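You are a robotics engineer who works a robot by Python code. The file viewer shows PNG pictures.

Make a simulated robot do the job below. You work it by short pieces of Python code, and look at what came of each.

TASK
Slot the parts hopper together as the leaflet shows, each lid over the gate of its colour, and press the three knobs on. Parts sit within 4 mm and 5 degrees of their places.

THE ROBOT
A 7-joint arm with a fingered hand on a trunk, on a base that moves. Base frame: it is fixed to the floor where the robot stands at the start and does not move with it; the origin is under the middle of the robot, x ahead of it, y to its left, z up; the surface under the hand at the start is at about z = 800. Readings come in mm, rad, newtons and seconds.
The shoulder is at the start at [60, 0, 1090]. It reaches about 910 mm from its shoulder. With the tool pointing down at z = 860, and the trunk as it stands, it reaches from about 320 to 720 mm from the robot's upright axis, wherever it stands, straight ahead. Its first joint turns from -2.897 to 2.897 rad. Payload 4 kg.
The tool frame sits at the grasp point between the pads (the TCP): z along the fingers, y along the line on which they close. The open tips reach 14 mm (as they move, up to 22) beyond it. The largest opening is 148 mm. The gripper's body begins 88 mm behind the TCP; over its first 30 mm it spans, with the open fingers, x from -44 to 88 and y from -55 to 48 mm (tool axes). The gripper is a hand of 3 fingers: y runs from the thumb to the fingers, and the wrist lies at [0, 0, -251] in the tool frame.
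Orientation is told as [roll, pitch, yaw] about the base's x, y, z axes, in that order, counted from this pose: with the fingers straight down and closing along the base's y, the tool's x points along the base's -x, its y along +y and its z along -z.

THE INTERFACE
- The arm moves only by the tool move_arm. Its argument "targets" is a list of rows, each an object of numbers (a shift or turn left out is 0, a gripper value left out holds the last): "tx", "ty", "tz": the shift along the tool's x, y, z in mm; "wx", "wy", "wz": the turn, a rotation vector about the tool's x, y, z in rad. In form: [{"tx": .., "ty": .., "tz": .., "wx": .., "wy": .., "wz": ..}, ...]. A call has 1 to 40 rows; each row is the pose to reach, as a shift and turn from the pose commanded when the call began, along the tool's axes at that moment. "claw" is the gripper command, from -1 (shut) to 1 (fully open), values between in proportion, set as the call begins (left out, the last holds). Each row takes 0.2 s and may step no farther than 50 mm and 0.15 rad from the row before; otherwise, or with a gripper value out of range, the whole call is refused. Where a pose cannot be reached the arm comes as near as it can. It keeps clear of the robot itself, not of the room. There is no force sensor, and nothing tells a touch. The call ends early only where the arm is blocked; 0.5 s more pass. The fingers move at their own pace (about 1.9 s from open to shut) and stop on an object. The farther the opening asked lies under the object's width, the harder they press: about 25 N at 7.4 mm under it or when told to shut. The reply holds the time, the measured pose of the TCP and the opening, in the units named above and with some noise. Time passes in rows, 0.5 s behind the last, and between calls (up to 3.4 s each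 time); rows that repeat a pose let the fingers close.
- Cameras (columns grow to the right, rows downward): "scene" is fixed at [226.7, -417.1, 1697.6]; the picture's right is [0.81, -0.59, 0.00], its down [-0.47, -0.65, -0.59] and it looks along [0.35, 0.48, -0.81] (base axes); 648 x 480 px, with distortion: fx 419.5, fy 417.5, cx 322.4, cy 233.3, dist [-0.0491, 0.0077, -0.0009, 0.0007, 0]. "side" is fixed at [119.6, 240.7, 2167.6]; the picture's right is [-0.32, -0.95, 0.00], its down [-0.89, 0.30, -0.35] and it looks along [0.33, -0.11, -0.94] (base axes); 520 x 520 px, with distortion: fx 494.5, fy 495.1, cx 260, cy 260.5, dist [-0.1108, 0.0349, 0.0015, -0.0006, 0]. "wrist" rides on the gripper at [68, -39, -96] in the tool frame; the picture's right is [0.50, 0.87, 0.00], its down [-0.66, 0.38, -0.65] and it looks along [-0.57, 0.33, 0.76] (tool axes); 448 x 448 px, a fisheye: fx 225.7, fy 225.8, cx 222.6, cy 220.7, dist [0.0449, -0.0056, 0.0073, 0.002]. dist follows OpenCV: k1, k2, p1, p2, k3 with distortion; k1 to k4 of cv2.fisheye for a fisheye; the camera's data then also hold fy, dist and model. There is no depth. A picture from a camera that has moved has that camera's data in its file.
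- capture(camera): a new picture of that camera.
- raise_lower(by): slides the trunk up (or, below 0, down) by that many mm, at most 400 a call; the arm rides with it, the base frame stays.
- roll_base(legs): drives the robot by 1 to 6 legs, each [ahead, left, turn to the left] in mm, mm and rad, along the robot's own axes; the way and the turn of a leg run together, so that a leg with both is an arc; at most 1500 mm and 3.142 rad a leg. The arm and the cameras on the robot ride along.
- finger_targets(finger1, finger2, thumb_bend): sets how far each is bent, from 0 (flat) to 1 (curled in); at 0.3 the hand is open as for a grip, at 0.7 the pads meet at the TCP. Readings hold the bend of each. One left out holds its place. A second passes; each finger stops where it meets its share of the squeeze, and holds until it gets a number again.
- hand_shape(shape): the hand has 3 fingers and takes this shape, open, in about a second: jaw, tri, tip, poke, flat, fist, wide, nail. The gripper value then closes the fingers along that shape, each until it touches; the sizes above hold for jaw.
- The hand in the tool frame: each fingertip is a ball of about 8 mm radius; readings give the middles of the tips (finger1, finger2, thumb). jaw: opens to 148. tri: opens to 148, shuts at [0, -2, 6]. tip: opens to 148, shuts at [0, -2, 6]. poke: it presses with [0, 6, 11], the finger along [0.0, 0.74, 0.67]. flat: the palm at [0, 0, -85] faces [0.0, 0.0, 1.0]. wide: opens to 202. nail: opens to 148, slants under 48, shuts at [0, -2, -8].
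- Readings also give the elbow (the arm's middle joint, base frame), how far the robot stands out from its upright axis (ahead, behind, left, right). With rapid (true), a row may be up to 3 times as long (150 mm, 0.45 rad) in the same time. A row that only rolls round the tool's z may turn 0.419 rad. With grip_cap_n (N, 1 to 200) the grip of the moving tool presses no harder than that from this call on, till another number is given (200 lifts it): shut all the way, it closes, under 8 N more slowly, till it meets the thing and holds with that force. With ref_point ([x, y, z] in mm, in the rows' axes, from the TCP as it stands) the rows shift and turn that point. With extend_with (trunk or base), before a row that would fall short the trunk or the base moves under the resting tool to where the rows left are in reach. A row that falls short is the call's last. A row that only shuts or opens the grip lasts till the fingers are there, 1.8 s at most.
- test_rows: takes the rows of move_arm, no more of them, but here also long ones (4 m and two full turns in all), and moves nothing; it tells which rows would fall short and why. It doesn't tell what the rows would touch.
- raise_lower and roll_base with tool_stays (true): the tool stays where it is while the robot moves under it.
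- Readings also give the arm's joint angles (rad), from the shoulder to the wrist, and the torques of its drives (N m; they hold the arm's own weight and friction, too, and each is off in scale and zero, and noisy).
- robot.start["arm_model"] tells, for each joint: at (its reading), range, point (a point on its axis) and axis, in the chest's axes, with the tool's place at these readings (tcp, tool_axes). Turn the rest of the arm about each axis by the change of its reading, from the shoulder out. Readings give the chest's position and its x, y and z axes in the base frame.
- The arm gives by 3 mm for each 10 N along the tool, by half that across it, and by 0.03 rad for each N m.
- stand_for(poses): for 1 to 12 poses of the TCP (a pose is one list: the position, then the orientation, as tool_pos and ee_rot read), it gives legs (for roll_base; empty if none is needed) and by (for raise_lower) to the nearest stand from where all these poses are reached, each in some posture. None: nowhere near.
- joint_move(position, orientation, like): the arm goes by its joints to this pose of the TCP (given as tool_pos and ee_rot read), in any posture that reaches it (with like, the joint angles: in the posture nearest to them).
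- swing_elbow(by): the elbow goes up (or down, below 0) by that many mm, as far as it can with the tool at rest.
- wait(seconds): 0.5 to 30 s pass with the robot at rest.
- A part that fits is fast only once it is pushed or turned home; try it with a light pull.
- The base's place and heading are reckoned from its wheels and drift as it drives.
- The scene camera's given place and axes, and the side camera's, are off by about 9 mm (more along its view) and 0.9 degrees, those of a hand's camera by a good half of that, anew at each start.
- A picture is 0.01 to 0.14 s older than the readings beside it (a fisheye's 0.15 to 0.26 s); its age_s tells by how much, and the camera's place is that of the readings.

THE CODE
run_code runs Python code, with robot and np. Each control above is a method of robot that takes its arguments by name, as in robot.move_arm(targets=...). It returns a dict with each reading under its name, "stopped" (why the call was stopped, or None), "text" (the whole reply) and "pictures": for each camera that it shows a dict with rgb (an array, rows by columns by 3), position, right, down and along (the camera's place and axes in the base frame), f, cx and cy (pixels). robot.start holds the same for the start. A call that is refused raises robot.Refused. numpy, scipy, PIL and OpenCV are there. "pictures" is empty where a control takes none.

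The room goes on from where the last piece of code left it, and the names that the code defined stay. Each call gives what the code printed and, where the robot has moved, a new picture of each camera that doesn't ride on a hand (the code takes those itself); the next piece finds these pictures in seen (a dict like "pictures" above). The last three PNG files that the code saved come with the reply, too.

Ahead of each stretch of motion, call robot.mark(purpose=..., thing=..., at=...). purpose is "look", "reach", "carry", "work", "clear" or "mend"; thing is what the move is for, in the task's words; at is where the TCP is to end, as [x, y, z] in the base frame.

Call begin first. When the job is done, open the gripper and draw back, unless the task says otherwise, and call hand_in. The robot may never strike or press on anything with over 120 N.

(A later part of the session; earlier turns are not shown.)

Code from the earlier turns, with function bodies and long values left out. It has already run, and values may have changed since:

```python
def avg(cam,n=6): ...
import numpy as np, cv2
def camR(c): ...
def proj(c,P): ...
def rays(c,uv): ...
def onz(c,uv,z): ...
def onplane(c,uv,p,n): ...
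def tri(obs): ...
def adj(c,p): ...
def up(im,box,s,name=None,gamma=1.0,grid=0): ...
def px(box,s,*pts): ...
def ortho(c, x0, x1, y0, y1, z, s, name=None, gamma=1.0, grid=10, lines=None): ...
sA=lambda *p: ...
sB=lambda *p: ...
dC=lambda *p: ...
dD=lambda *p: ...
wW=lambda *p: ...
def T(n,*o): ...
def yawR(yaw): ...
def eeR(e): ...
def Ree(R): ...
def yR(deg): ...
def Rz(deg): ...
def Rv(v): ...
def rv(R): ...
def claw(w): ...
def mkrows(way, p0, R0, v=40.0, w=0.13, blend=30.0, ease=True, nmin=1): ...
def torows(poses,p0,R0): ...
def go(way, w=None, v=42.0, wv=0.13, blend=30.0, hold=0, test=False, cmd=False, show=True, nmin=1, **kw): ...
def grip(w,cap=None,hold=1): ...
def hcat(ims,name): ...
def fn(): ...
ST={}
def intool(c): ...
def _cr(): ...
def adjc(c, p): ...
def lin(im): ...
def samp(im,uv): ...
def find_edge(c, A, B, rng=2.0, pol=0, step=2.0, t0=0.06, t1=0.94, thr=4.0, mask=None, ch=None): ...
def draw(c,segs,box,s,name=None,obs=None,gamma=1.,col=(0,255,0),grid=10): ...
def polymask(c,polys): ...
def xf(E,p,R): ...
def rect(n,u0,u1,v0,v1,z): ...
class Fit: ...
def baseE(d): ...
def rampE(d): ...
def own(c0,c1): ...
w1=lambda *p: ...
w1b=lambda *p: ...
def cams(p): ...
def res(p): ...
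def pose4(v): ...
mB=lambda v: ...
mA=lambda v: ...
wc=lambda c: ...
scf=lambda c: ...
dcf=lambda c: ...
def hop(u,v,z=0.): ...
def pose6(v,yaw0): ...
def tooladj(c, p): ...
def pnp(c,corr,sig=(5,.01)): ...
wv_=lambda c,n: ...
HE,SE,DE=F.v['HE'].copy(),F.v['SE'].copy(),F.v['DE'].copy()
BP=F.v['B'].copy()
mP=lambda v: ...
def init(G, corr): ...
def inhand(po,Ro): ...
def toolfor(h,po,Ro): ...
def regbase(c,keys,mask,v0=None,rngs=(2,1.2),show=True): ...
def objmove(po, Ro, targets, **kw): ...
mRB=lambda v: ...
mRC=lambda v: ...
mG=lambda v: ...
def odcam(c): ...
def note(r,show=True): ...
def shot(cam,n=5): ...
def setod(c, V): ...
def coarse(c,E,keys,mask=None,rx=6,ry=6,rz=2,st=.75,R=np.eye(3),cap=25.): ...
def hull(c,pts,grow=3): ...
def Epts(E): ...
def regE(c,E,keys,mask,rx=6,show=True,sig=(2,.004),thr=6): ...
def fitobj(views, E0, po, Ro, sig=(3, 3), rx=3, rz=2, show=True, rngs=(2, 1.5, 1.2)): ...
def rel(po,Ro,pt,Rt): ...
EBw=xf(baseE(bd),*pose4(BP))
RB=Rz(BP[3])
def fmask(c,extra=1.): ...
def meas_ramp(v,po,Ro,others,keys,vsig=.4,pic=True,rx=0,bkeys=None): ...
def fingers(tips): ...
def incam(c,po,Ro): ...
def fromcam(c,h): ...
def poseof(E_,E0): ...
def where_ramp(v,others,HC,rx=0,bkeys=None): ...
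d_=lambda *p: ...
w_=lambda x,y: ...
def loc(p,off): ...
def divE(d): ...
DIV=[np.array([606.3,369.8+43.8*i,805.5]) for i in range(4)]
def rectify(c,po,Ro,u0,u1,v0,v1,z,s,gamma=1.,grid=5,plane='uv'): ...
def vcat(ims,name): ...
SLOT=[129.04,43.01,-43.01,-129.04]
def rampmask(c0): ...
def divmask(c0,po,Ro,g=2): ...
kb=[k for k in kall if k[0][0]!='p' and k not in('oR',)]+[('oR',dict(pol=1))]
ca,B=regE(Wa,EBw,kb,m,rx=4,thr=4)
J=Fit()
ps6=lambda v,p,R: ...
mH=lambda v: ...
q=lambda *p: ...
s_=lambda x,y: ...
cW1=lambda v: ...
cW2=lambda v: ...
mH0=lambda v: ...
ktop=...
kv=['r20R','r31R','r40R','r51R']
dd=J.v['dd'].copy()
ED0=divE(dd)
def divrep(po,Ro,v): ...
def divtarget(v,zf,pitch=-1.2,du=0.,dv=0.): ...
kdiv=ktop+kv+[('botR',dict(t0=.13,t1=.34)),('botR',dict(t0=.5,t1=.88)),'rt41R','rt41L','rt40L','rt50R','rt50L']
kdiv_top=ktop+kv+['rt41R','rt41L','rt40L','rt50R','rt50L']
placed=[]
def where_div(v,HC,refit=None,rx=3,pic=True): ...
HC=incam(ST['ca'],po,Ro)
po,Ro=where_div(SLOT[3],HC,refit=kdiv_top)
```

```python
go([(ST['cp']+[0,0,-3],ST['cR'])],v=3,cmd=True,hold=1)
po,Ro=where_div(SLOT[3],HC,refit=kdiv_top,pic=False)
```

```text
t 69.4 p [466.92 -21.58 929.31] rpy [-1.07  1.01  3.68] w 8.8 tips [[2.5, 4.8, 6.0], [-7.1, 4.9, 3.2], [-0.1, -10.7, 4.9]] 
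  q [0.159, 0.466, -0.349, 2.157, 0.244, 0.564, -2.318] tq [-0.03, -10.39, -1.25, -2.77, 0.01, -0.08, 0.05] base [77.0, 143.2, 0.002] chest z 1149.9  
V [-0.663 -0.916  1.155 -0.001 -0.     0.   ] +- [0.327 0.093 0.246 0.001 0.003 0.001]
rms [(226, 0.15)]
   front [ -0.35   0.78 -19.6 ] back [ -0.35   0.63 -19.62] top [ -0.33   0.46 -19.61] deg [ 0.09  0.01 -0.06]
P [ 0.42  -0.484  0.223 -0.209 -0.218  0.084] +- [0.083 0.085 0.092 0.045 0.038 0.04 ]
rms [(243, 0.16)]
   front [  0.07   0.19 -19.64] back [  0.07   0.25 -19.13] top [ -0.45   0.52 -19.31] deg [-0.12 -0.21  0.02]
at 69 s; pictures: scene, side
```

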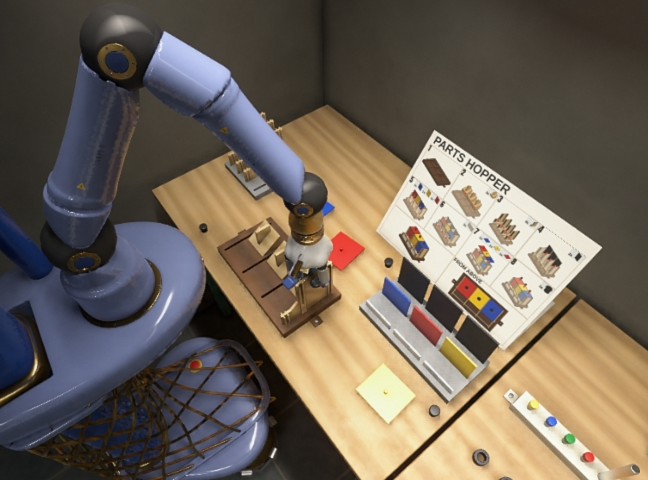

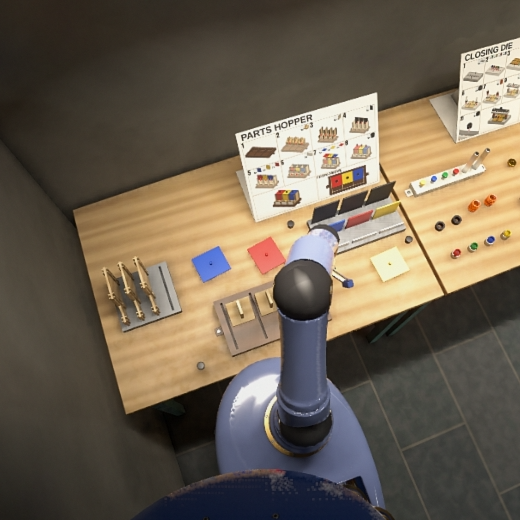

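```python
ZD=-19.4; placed.append(SLOT[3])
for i in range(1,4): DIV[i]=DIV[i]+[2.0,0.9,0]
def pick_div(i,name,prev):
    robot.mark(purpose='clear',thing=prev,at=[float(ST['p'][0]),float(ST['p'][1]),985])
    grip(30)
    R=yR(BP[3]); p=DIV[i]+RB@[20,3.7,142-18]
    robot.mark(purpose='reach',thing=name,at=[float(x) for x in p])
    p0=ST['p']; go([(p0+[0,0,62],ST['R']),(p+[0,0,62],R),(p+[0,0,25],R),(p,R)],blend=16,hold=1,v=40)
    Wp=shot('wrist'); c=adjc(Wp,HE)
    po,Ro,G=fitobj([(c,ktop,fmask(Wp),.4)],ED0,DIV[i],RB,sig=([2,2,1.5],[.5,.05,.5]),rx=3,rz=1)
    h=inhand(po+Ro@[20,0,142-24],Ro); print('plate in tool',h[0],np.degrees(rv(R.T@RB@Ro.T@ST['R'])))
    G.pic([0],(160,30,320,290),4,fn()); return po,Ro,h[0]
po,Ro,h=pick_div(1,'second divider','first divider')
```

```text
t 70.9 p [467.7  -22.34 926.86] rpy [-0.95  1.2   3.63] w 30.0 tips [[19.7, 11.7, 5.8], [-19.4, 11.1, 5.9], [-0.1, -23.0, 6.0]] 
  q [0.161, 0.471, -0.347, 2.157, 0.248, 0.559, -2.32] tq [0.14, -13.1, -1.39, -4.16, 0.0, 0.05, -0.03] base [77.0, 143.1, 0.002] chest z 1149.7  
t 74.9 p [627.17 419.06 929.82] rpy [-0.07  0.2   1.5 ] w 29.8 tips [[19.7, 11.7, 5.8], [-19.4, 11.1, 5.9], [-0.1, -23.0, 6.0]] 
  q [-0.63, 0.867, -0.211, 1.347, 0.199, 0.949, -1.223] tq [0.21, -20.35, -1.47, -5.78, 0.02, 0.01, -0.01] base [77.0, 143.1, 0.002] chest z 1149.2  
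P [ 1.354  0.249 -2.111  0.035 -0.027 -0.105] +- [0.08  0.122 0.231 0.06  0.044 0.061]
rms [(176, 0.15)]
plate in tool [-1.78 -3.96  8.42] [0.1  0.22 0.01]
at 75 s; pictures: scene, side, p056.png
```

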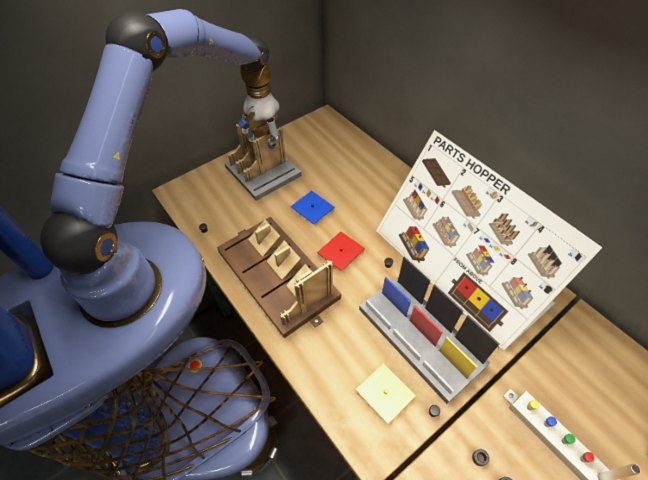

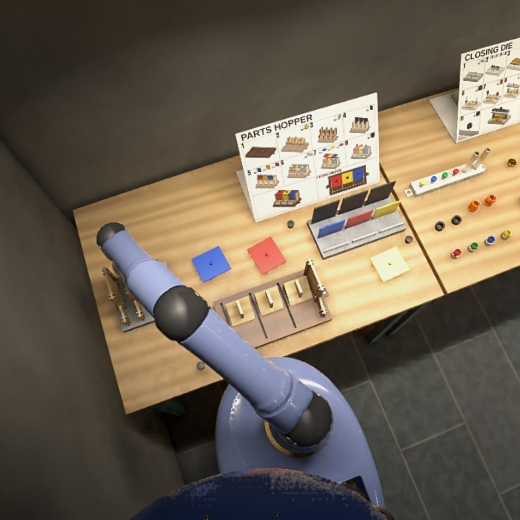

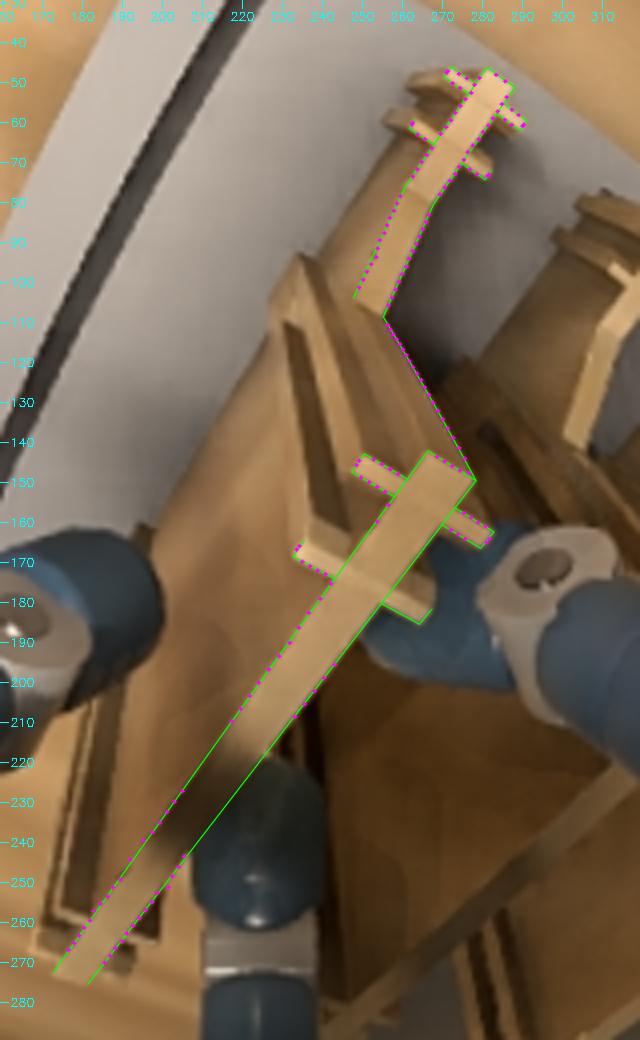

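```python
def carry_div(v,name,po,Ro,zh=46):
    grip(0)
    H=inhand(po,Ro); pt_,Rt_=toolfor(H,hop(0,v,zh),RB)
    robot.mark(purpose='carry',thing=name,at=[float(pt_[0]),float(pt_[1]),930])
    p0=ST['p']; top=pt_.copy(); top[2]=p0[2]+95
    go([(p0+[0,0,45],ST['R']),(p0+[-20,-50,95],Rt_),(top+[3,6,0],Rt_),(pt_,Rt_)],blend=14,hold=2,v=38)
    return H
def meas_div(v,H,pic=True):
    Wa=shot('wrist'); Sa=shot('scene'); c0=adjc(Wa,HE); po,Ro=ST['p']+ST['R']@H[0],ST['R']@H[1]
    m=fmask(Wa)|divmask(c0,po,Ro,6)|rampmask(c0)
    for s in placed: m|=divmask(c0,hop(0,s,ZD),RB,2)
    ks=[k for k in kb if not any((k if isinstance(k,str) else k[0]).startswith('s%d'%SLOT.index(s)) for s in placed)]
    ca,B=regE(Wa,EBw,ks,m,rx=4,thr=4)
    po,Ro=fromcam(ca,incam(c0,po,Ro))
    # coarse: low and tall tops separately, then the edges
    E=xf(ED0,po,Ro); kl=['lowR','lowL','slopeR','slopeL','eLow','rt00R','rt00L','rt11R','rt11L']; kt=['topR','topL','eTopF','rt20R','rt20L','rt21R','rt21L','rt31R']
    kbk=['topR','topL','rt41R','rt41L','rt50R','rt50L']
    d1=coarse(ca,E,kl,fmask(Wa),7,7,0,.5,Ro); d2=coarse(ca,{k:(E[k][0],E[k][0]+.3*(E[k][1]-E[k][0])) if k[:3]=='xx' else E[k] for k in kt[2:]},kt[2:],fmask(Wa),5,5,0,.5,Ro); print(Ro.T@d1,Ro.T@d2)
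    G0=Fit(); G0.add('P',np.zeros(6),[3,3,1,2,2,2]); mf=lambda v:xf(ED0,*ps6(v['P'],po,Ro))
    init(G0,[(ca,mf,k,e,proj(ca,E[k][e]+d)[0]) for k,e,d in(('eLow',0,d1),('slopeL',1,d1),('eTopF',0,d2),('eTopF',1,d2))])
    p1,R1=ps6(G0.v['P'],po,Ro)
    po,Ro,G=fitobj([(ca,kdiv,fmask(Wa),.4),(adjc(Sa,SE),['botR','backR'],None,1.2)],ED0,p1,R1,rx=0,rngs=(4,3,2,1.2),sig=(3,2)); G.rep(0); divrep(po,Ro,v)
    if pic: hcat([G.pic([0],(160,40,310,290),6),B.pic([0],(60,0,448,300),2.5)],fn())
    ST['ca']=ca; ST['Wa']=Wa; ST['B']=B
    return po,Ro,incam(ca,po,Ro)
H=carry_div(SLOT[2],'second divider',po,Ro)
po,Ro,HC=meas_div(SLOT[2],H)
```

```text
t 76.2 p [627.07 419.13 930.12] rpy [-0.04  0.12  1.52] w 9.3 tips [[8.9, 5.4, 6.9], [-12.7, 6.9, 5.5], [0.3, -14.5, 6.0]] 
  q [-0.63, 0.866, -0.211, 1.349, 0.199, 0.948, -1.223] tq [0.22, -19.53, -1.77, -6.11, 0.03, 0.0, 0.02] base [77.0, 143.1, 0.002] chest z 1149.2  
t 79.9 p [463.91  63.34 998.47] rpy [0.14 0.1  1.49] w 7.8 tips [[3.5, 5.7, 4.3], [-6.0, 5.0, 2.2], [0.2, -10.4, 4.7]] 
  q [-0.143, 0.222, -0.438, 2.234, 0.143, 0.712, -1.993] tq [0.2, -9.89, -0.97, -5.5, -0.06, 0.03, 0.06] base [77.0, 143.2, 0.002] chest z 1149.7  
V [-0.064 -1.085  1.481 -0.001 -0.002  0.002] +- [0.529 0.295 0.293 0.001 0.003 0.001]
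rms [(161, 0.15)]
[ 1.   3.5 -0. ] [ 1.5  2.5 -0. ]
init res [ 0.1 -0.  -0.3 -0.1  0.  -0.1 -0.   0.1]
P [ 1.529 -0.834  4.412  0.204 -1.161 -0.691] +- [0.086 0.065 0.096 0.035 0.039 0.039]
rms [(248, 0.15), (34, 0.38)]
topR(23) 0.02; topL(15) 0.01; lowR(16) 0.02; lowL(14) -0.02; slopeR(13) -0.08; slopeL(13) 0.22; eLow(2) -0.00; eTopF(5) -0.01; tfrontL(19) 0.09; rt00R(2) -0.10; rt00L(2) 0.25; rt01R(2) -0.00; rt01L(2) -0.05; rt11R(2) 0.09; rt11L(2) 0.11; rt20R(4) -0.06; rt20L(3) -0.09; rt21R(4) 0.03; rt21L(4) 0.07; rt31R(4) 0.04; re0R(2) 0.09; re0L(2) 0.07; re1R(2) -0.07; re1L(2) 0.22; re2R(2) -0.05; re2L(1) 0.97; re3R(2) -0.26; r20R(23) 0.03; r31R(13) -0.05; r40R(11) 0.16; r51R(5) 0.75; botR(14) 0.05; botR(9) -0.06; rt41R(2) 0.35; rt41L(1) 0.00; rt40L(2) -0.10; rt50R(2) 0.05; rt50L(2) 0.01
   front [ 1.44  3.06 48.15] back [ 1.39 -0.04 50.58] top [-1.1  -0.82 49.68] deg [ 0.78 -1.01 -1.26]
at 80 s; pictures: scene, side, p057.png
```

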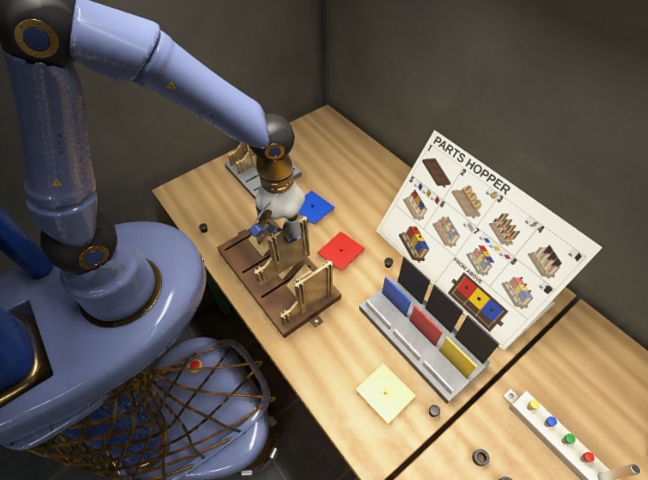

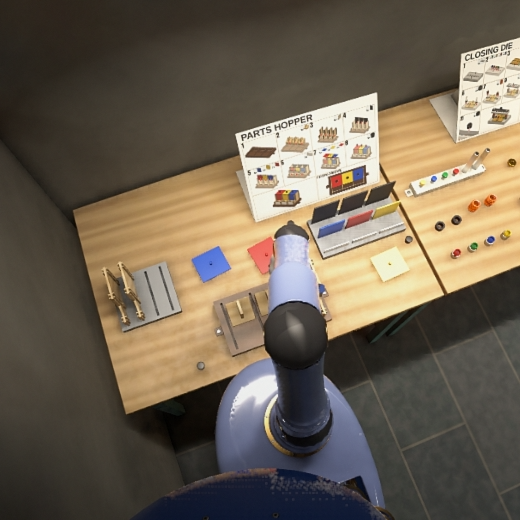

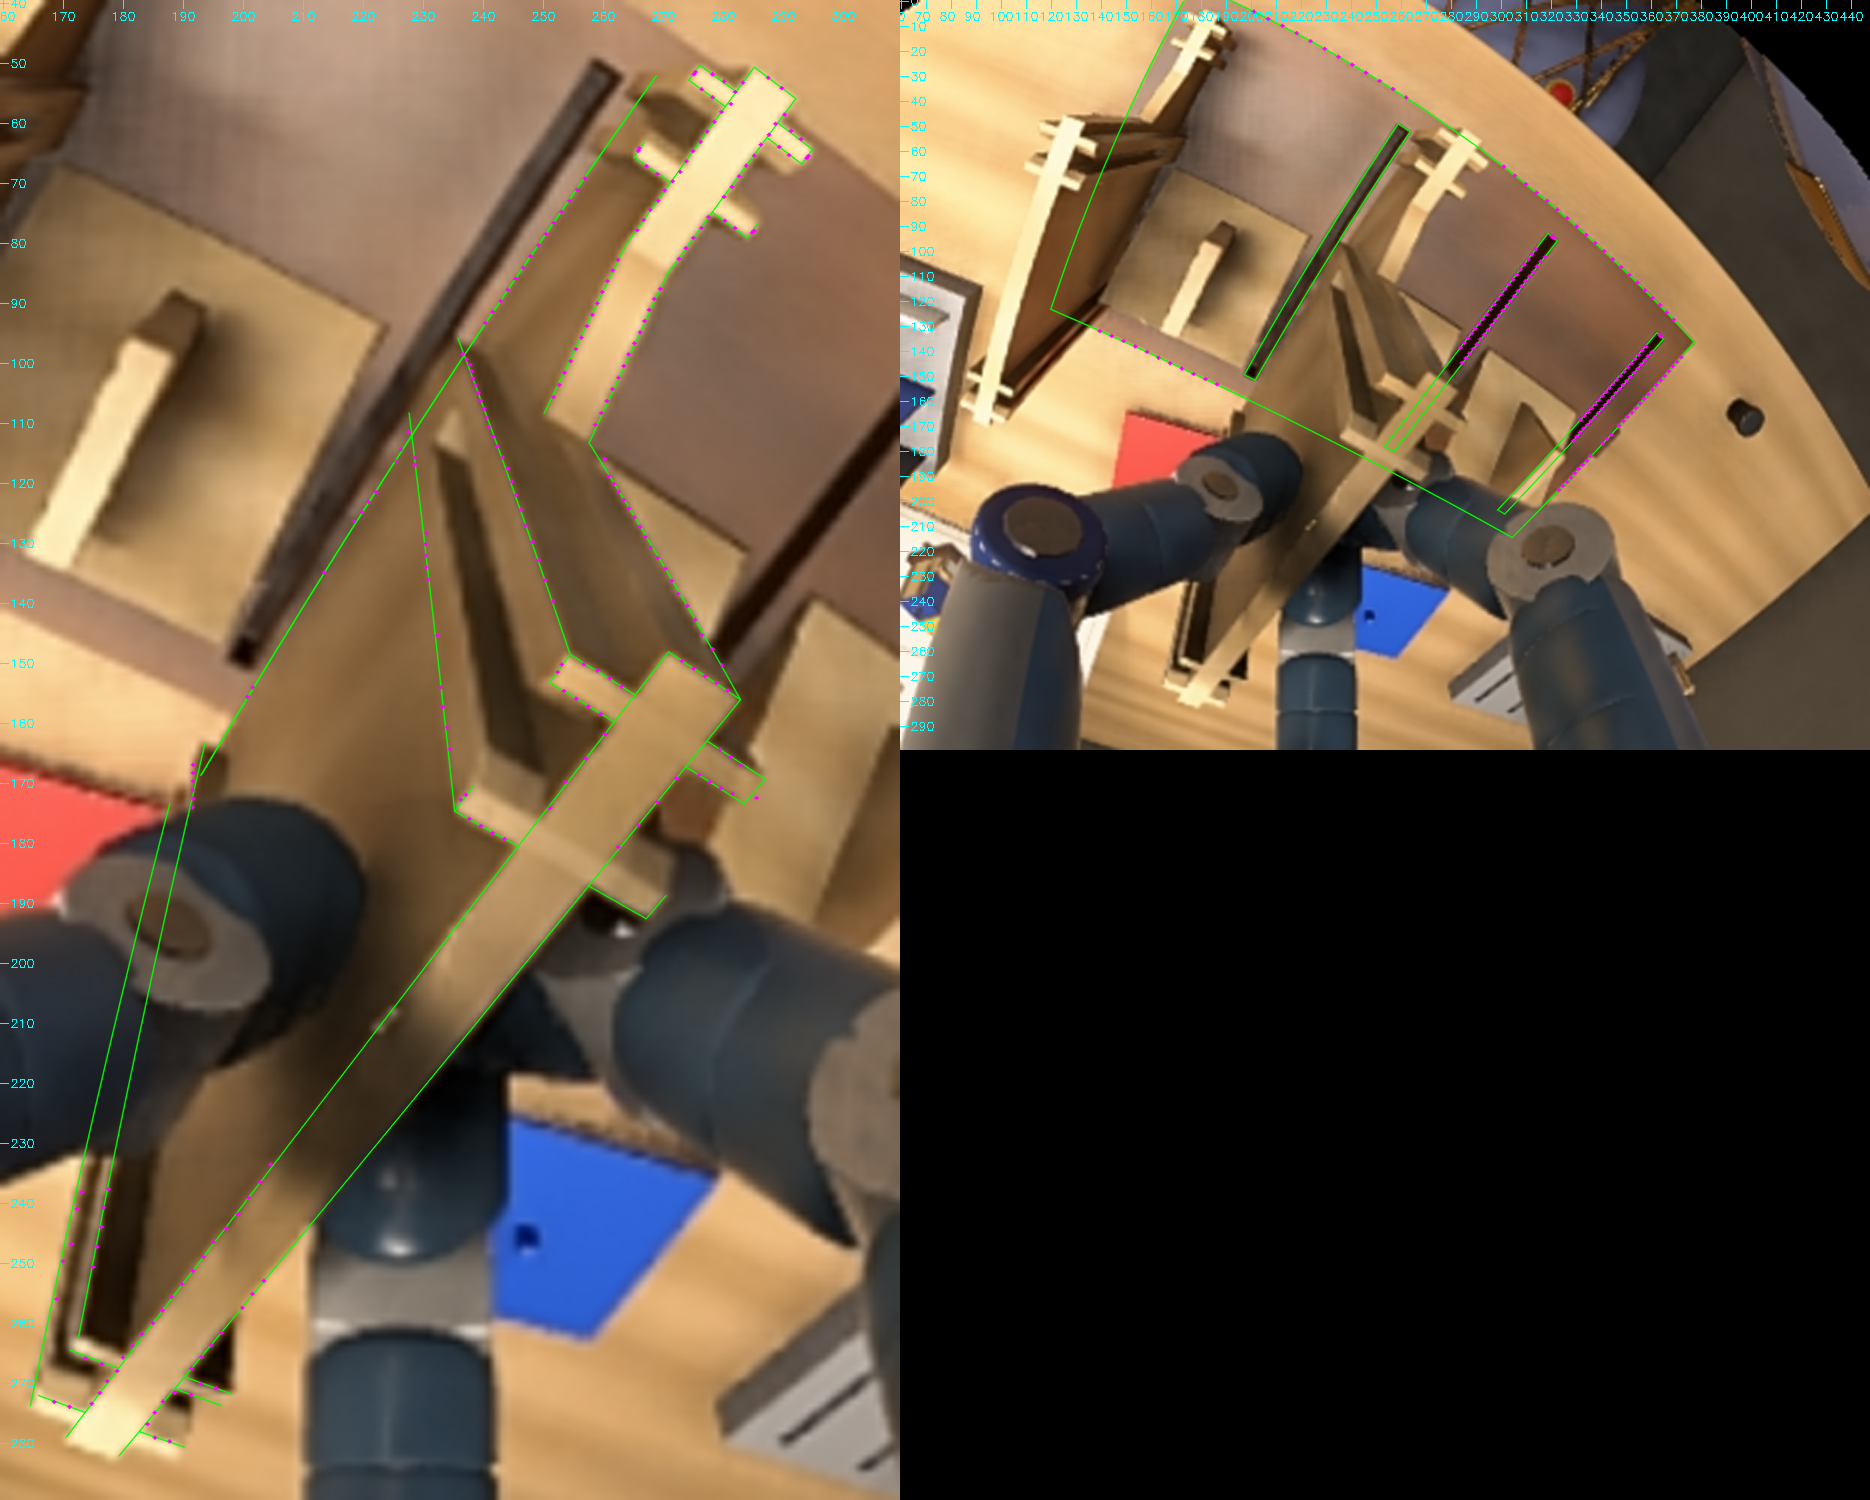

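```python
def where_div(v,HC,refit=None,rx=3,pic=True):
    Wa=shot('wrist'); c0=adjc(Wa,HE)
    m=fmask(Wa)|divmask(c0,*fromcam(c0,HC),3)|rampmask(c0)
    for s in placed: m|=divmask(c0,hop(0,s,ZD),RB,2)
    ks=[k for k in kb if not any((k if isinstance(k,str) else k[0]).startswith('s%d'%SLOT.index(s)) for s in placed+[v])]
    E=dict(EBw)
    for j,vv in enumerate((86,0,-86)):
        pass
    ca,B=regE(Wa,E,ks,m,rx=rx,thr=4); po,Ro=fromcam(ca,HC); divrep(po,Ro,v)
    if refit:
        po,Ro,G=fitobj([(ca,refit,fmask(Wa),.4)],ED0,po,Ro,rx=0,sig=(1,.5),rngs=(2,1.2),show=False); divrep(po,Ro,v)
    if pic:
        i=SLOT.index(v); E=xf(ED0,po,Ro)
        hcat([draw(ca,[E[k[0] if isinstance(k,tuple) else k] for k in kdiv]+[EBw['s%d%s'%(i,e)] for e in 'FBR'],(170,30,310,200),6),up(Wa['rgbf'],(170,30,310,200),6)],fn())
    ST['ca']=ca; ST['Wa']=Wa; ST['B']=B
    return po,Ro
v=SLOT[2]
objmove(po,Ro,[divtarget(v,42),divtarget(v,2.5)],v=12,blend=2,hold=2)
po,Ro=where_div(v,HC,refit=kdiv_top)
```

```text
t 81.6 p [462.29  63.46 955.08] rpy [-0.75  0.02  2.79] w 7.8 tips [[3.5, 5.7, 4.3], [-6.0, 5.0, 2.2], [0.2, -10.4, 4.7]] 
  q [-0.134, 0.33, -0.428, 2.281, 0.232, 0.565, -2.091] tq [0.49, -11.04, -1.15, -4.47, -0.1, -0.01, 0.02] base [77.0, 143.2, 0.002] chest z 1149.3  
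V [-0.168 -0.993 -0.913  0.001  0.     0.002] +- [0.423 0.22  0.221 0.001 0.003 0.001]
rms [(154, 0.14)]
   front [-0.32 -0.38  2.43] back [-0.34 -0.28  4.8 ] top [-2.74 -0.24  3.94] deg [-0.03 -0.97  0.04]
   front [-0.3  -0.24  2.41] back [-0.32 -0.37  4.81] top [-2.74 -0.29  3.93] deg [-0.01 -0.98 -0.06]
at 82 s; pictures: scene, side, p058.png
```

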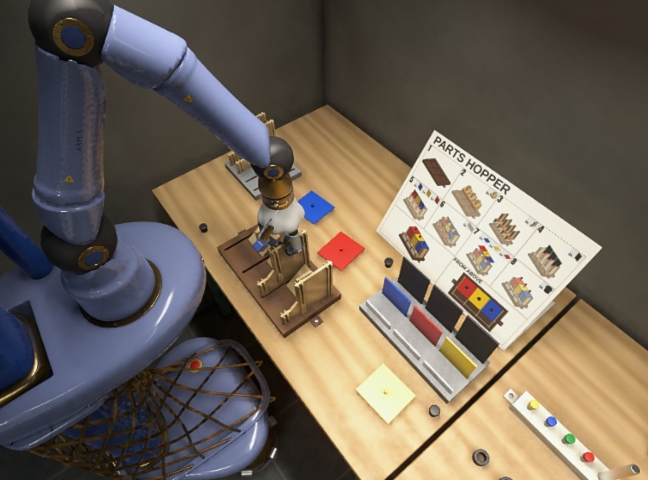

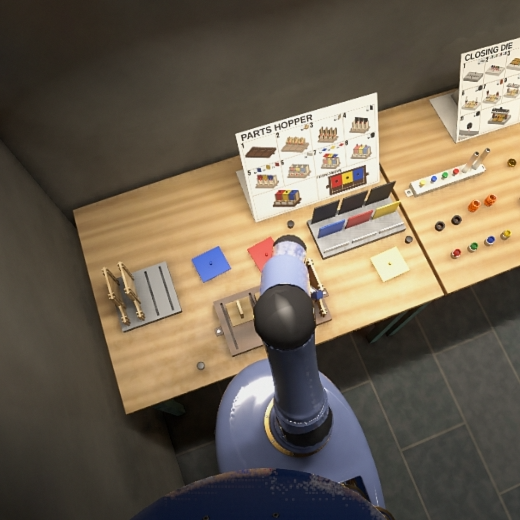

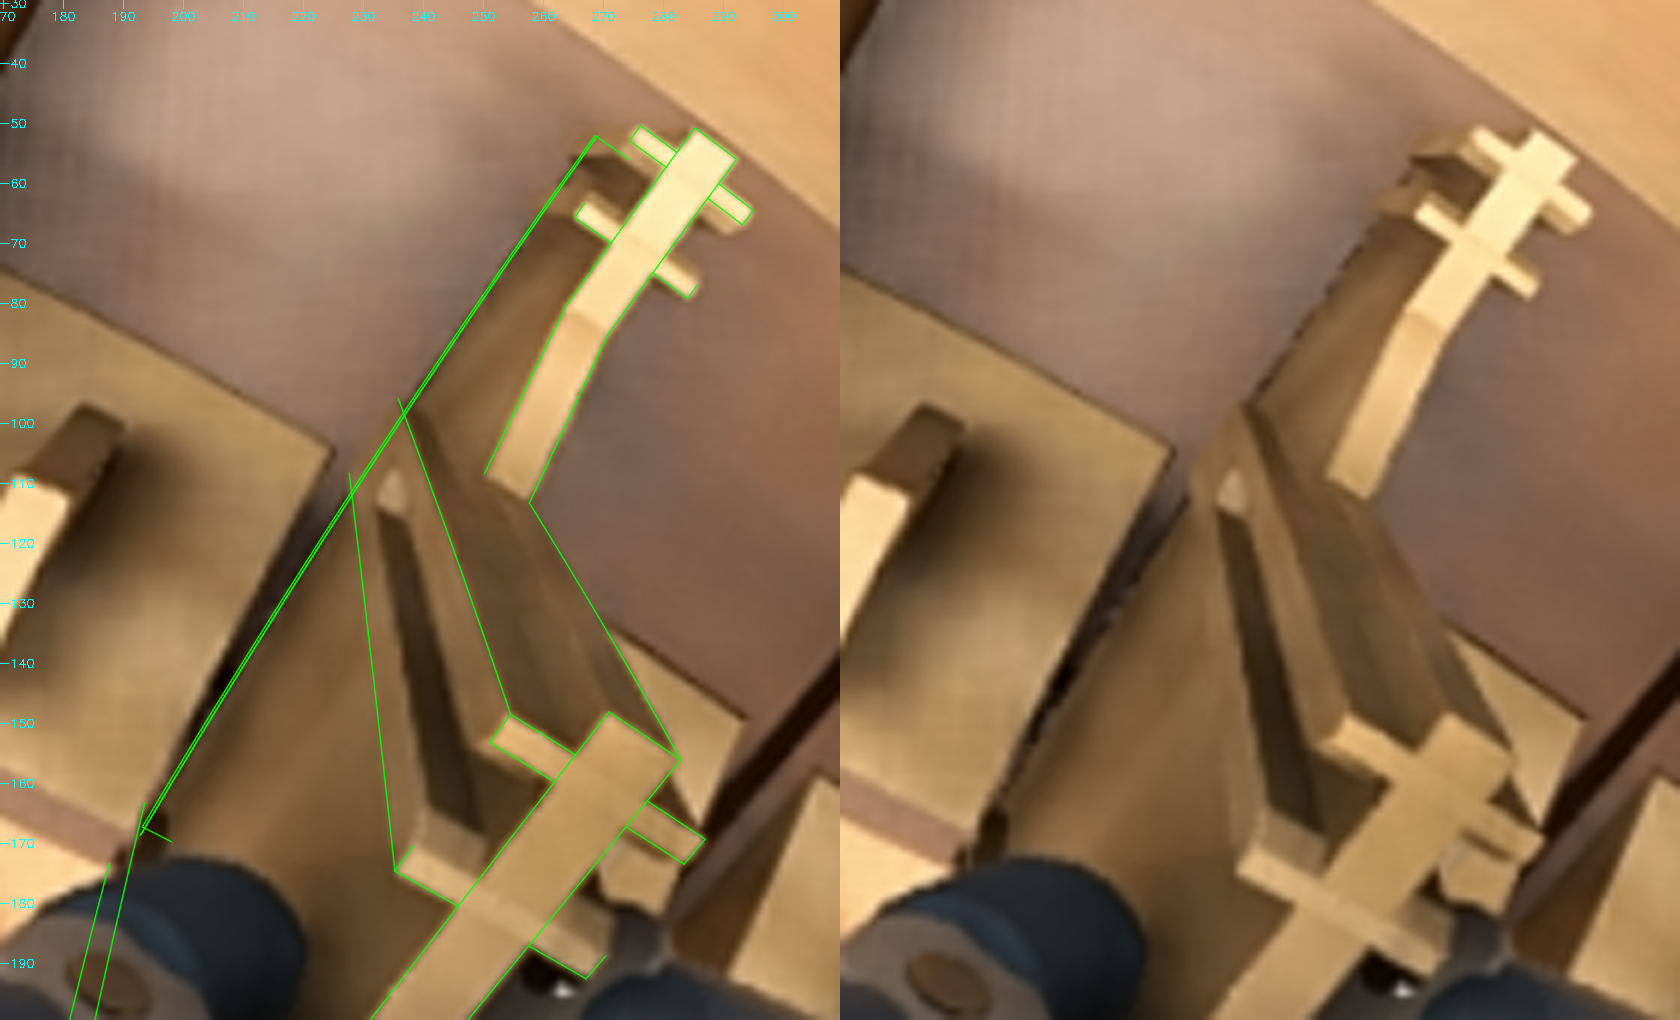

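```python
def insert_div(v,po,Ro,HC):
    objmove(po,Ro,[divtarget(v,1.5,-1.1),divtarget(v,-5.5,-1.0)],v=2,blend=0,hold=1)
    po,Ro=where_div(v,HC,refit=kdiv_top,pic=False)
    zb=(po+Ro@[69,0,0])[2]-BP[2]; zf=(po+Ro@[-69,0,0])[2]-BP[2]
    if zb>-1.6 or zf>-3.5: print('NOT IN'); return po,Ro,False
    HC=incam(ST['ca'],po,Ro)
    objmove(po,Ro,[divtarget(v,-12,-.2),divtarget(v,-22,0)],v=4.5,blend=2,hold=1)
    po,Ro=where_div(v,HC,refit=kdiv_top); return po,Ro,abs(po[2]-BP[2]-ZD)<1
po,Ro,ok=insert_div(v,po,Ro,HC); print(ok)
```

```text
t 83.1 p [462.43  64.15 946.05] rpy [-0.67  0.08  2.84] w 7.8 tips [[3.5, 5.7, 4.3], [-6.0, 5.0, 2.2], [0.2, -10.4, 4.7]] 
  q [-0.122, 0.351, -0.412, 2.285, 0.248, 0.543, -2.101] tq [0.34, -11.04, -1.13, -4.15, 0.04, 0.01, -0.04] base [77.0, 143.1, 0.002] chest z 1149.3  
V [ 0.237 -0.861  1.346 -0.001 -0.002  0.001] +- [0.393 0.206 0.214 0.001 0.003 0.001]
rms [(158, 0.14)]
   front [ 0.34  0.45 -4.4 ] back [ 0.32  0.53 -1.92] top [-2.18  0.57 -2.83] deg [-0.03 -1.01  0.03]
   front [ 0.3   0.42 -4.36] back [ 0.28  0.29 -1.94] top [-2.17  0.58 -2.82] deg [-0.1  -0.99 -0.06]
t 84.8 p [465.38  61.82 930.05] rpy [-0.82  0.69  2.9 ] w 7.9 tips [[3.5, 5.7, 4.3], [-6.0, 5.0, 2.2], [0.2, -10.4, 4.7]] 
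  q [-0.098, 0.407, -0.386, 2.271, 0.274, 0.515, -2.122] tq [-0.09, -8.46, -1.08, -2.79, -0.05, 0.04, 0.05] base [77.0, 143.2, 0.002] chest z 1149.5  
V [-0.856  0.332  0.066  0.001 -0.001  0.   ] +- [0.349 0.189 0.193 0.001 0.003 0.001]
rms [(151, 0.14)]
   front [  0.8   -0.93 -20.72] back [  0.79  -1.06 -19.8 ] top [ -0.14  -0.6  -20.13] deg [-0.17 -0.38 -0.05]
   front [  0.34   0.04 -19.86] back [  0.34  -0.18 -19.5 ] top [ -0.03  -0.69 -19.63] deg [ 0.24 -0.15 -0.09]
True
at 85 s; pictures: scene, side, p059.png
```

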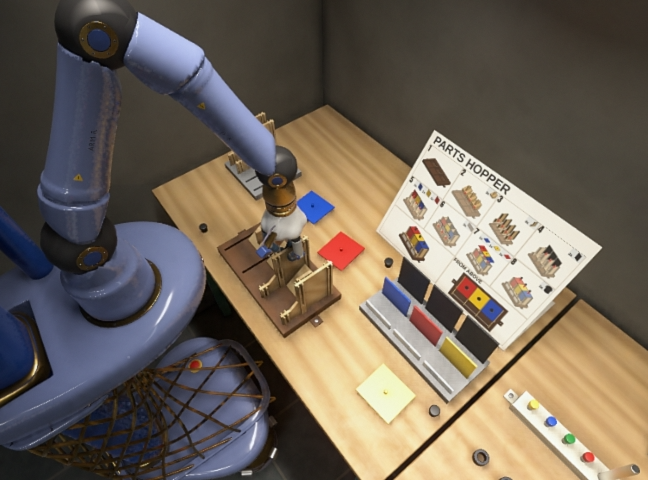

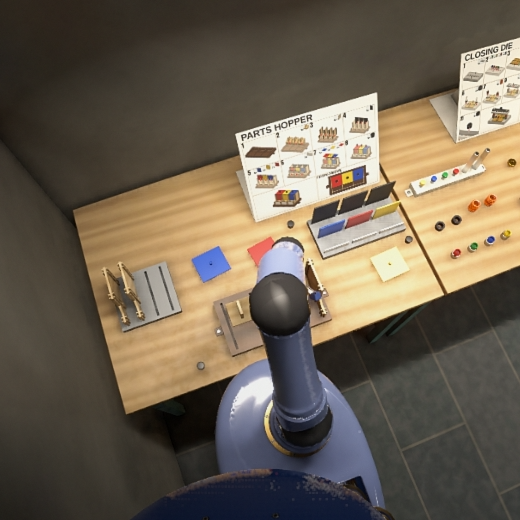

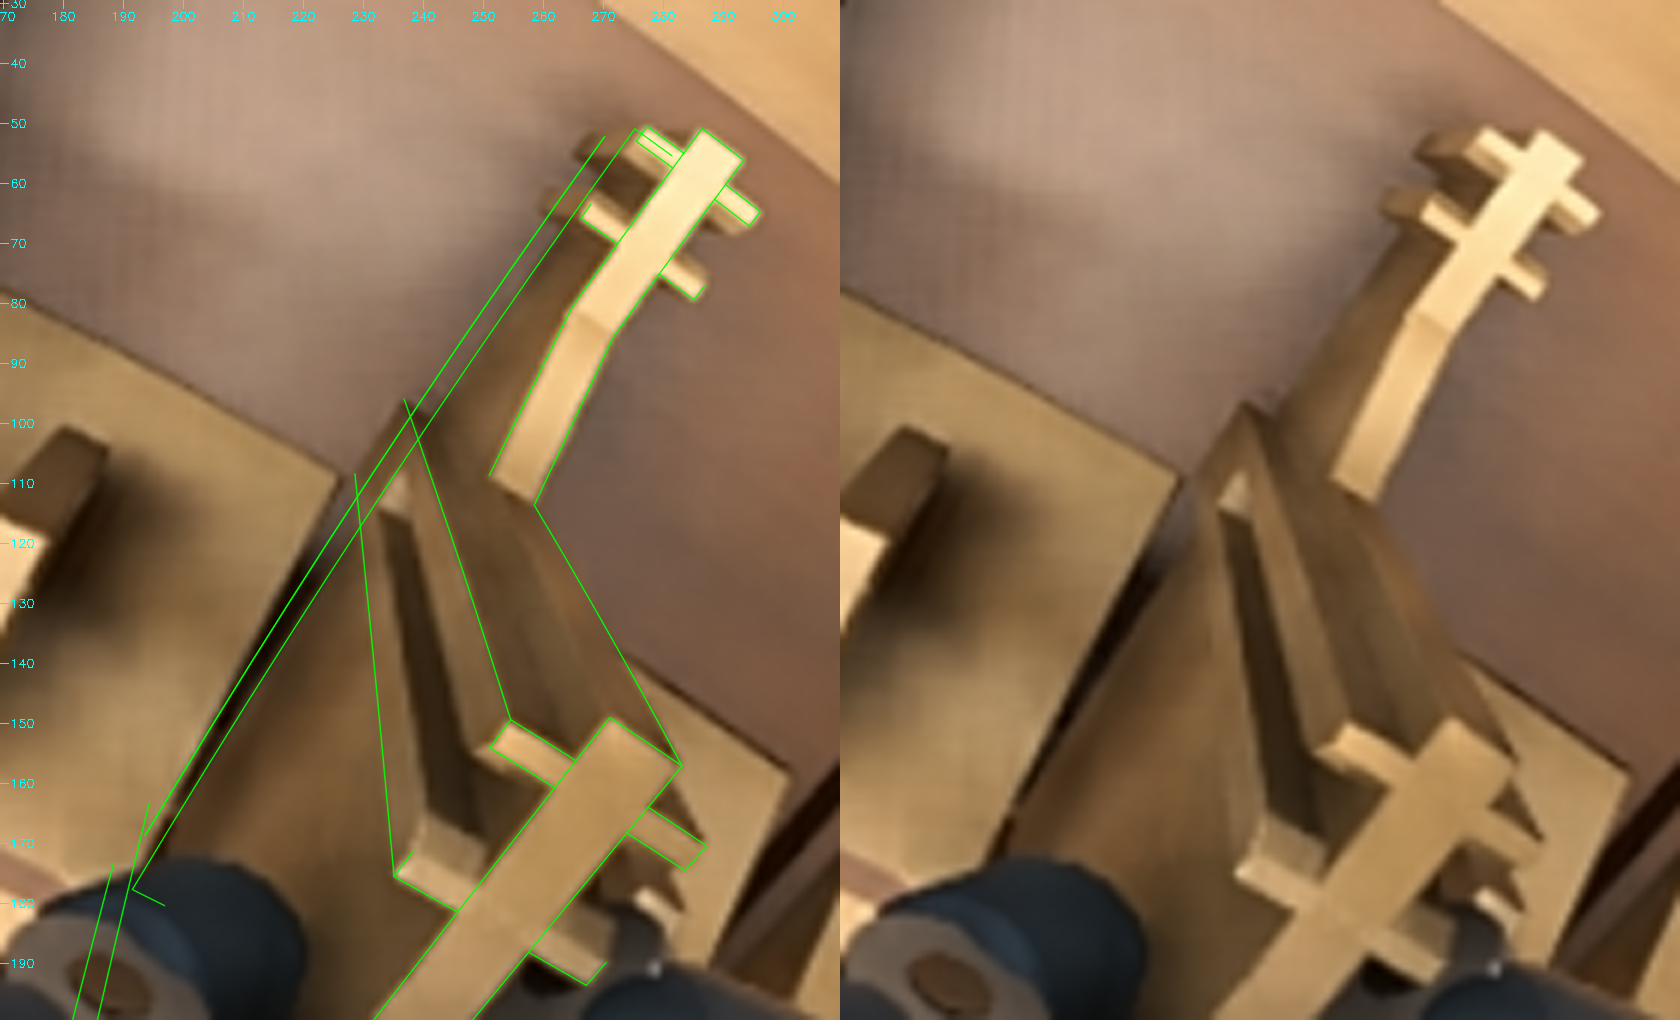

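```python
placed.append(SLOT[2])
po,Ro,h=pick_div(2,'third divider','second divider')
if abs(h[1]+3.7)<2.5 and abs(h[0])<5:
    v=SLOT[1]; H=carry_div(v,'third divider',po,Ro)
    po,Ro,HC=meas_div(v,H)
```

```text
t 86.3 p [466.2   63.8  926.85] rpy [-0.64  0.78  2.9 ] w 29.0 tips [[18.8, 12.2, 6.6], [-19.3, 10.1, 6.5], [-0.6, -23.4, 6.4]] 
  q [-0.096, 0.412, -0.382, 2.272, 0.278, 0.508, -2.124] tq [0.2, -11.69, -1.5, -4.07, -0.04, 0.05, 0.03] base [77.0, 143.1, 0.002] chest z 1149.3  
t 90.0 p [624.74 462.99 929.88] rpy [-0.03  0.25  1.73] w 29.6 tips [[20.4, 11.7, 6.1], [-20.5, 11.2, 6.3], [-0.6, -23.4, 6.4]] 
  q [-0.716, 0.932, -0.26, 1.229, 0.248, 1.012, -1.176] tq [0.6, -20.74, -1.67, -6.08, 0.07, 0.08, -0.04] base [77.0, 143.1, 0.002] chest z 1150.9  
P [ 1.601  1.414 -3.717  0.24  -0.042 -0.073] +- [0.081 0.132 0.241 0.063 0.044 0.067]
rms [(171, 0.15)]
plate in tool [-3.35 -3.4  10.07] [ 0.27  0.29 -0.19]
t 91.3 p [624.69 462.78 930.32] rpy [0.04 0.17 1.71] w 7.1 tips [[8.0, 6.0, 7.3], [-13.0, 7.0, 5.7], [0.5, -13.2, 6.8]] 
  q [-0.716, 0.93, -0.26, 1.232, 0.248, 1.011, -1.176] tq [0.43, -20.08, -1.96, -6.15, -0.04, 0.03, -0.01] base [77.0, 143.2, 0.002] chest z 1150.9  
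t 94.7 p [ 460.58  147.33 1001.87] rpy [0.   0.12 1.75] w 7.4 tips [[3.1, 5.3, 3.7], [-7.7, 5.2, 2.4], [0.2, -10.3, 4.6]] 
  q [-0.393, 0.175, -0.429, 2.283, 0.115, 0.705, -1.719] tq [-0.32, -9.59, -0.74, -5.4, -0.09, 0.11, 0.06] base [77.0, 143.2, 0.002] chest z 1150.9  
V [-0.915 -0.561  1.043  0.002 -0.001  0.001] +- [0.626 0.672 0.349 0.003 0.003 0.001]
rms [(105, 0.13)]
[ 1.5  5.  -0. ] [ 3.  4. -0.]
init res [ 0.2 -0.  -0.4 -0.1  0.  -0.1  0.   0.1]
P [-0.899 -0.045 -1.671 -0.15   0.506 -0.592] +- [0.119 0.071 0.139 0.043 0.057 0.046]
rms [(198, 0.42), (13, 0.71)]
topR(23) 0.00; topL(1) -1.05; lowR(14) -0.04; lowL(14) -0.28; slopeR(13) 0.41; slopeL(13) 0.11; eLow(2) 0.24; eTopF(2) 0.73; tfrontL(15) 0.12; rt00R(2) -0.32; rt00L(2) 0.25; rt01R(2) -0.12; rt01L(2) -0.06; rt11R(2) 0.44; rt11L(2) -0.57; rt20R(4) -0.30; rt20L(3) 0.02; rt21R(2) 0.16; rt21L(3) -0.69; re0R(2) -0.36; re0L(2) 0.96; re1R(2) -0.49; re1L(2) 0.68; re2R(2) -0.90; re2L(1) -1.01; r20R(7) -0.57; r31R(10) 0.83; r40R(2) -0.06; r51R(9) 0.35; botR(14) 0.25; botR(18) -0.28; rt41R(1) 0.43; rt41L(1) 0.07; rt50R(2) -0.11; rt50L(2) -0.34
   front [-1.33  4.76 46.04] back [-1.39  1.79 42.96] top [ 1.73  1.57 44.02] deg [ 0.5   1.26 -1.22]
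at 95 s; pictures: scene, side, p060.png, p061.png
```

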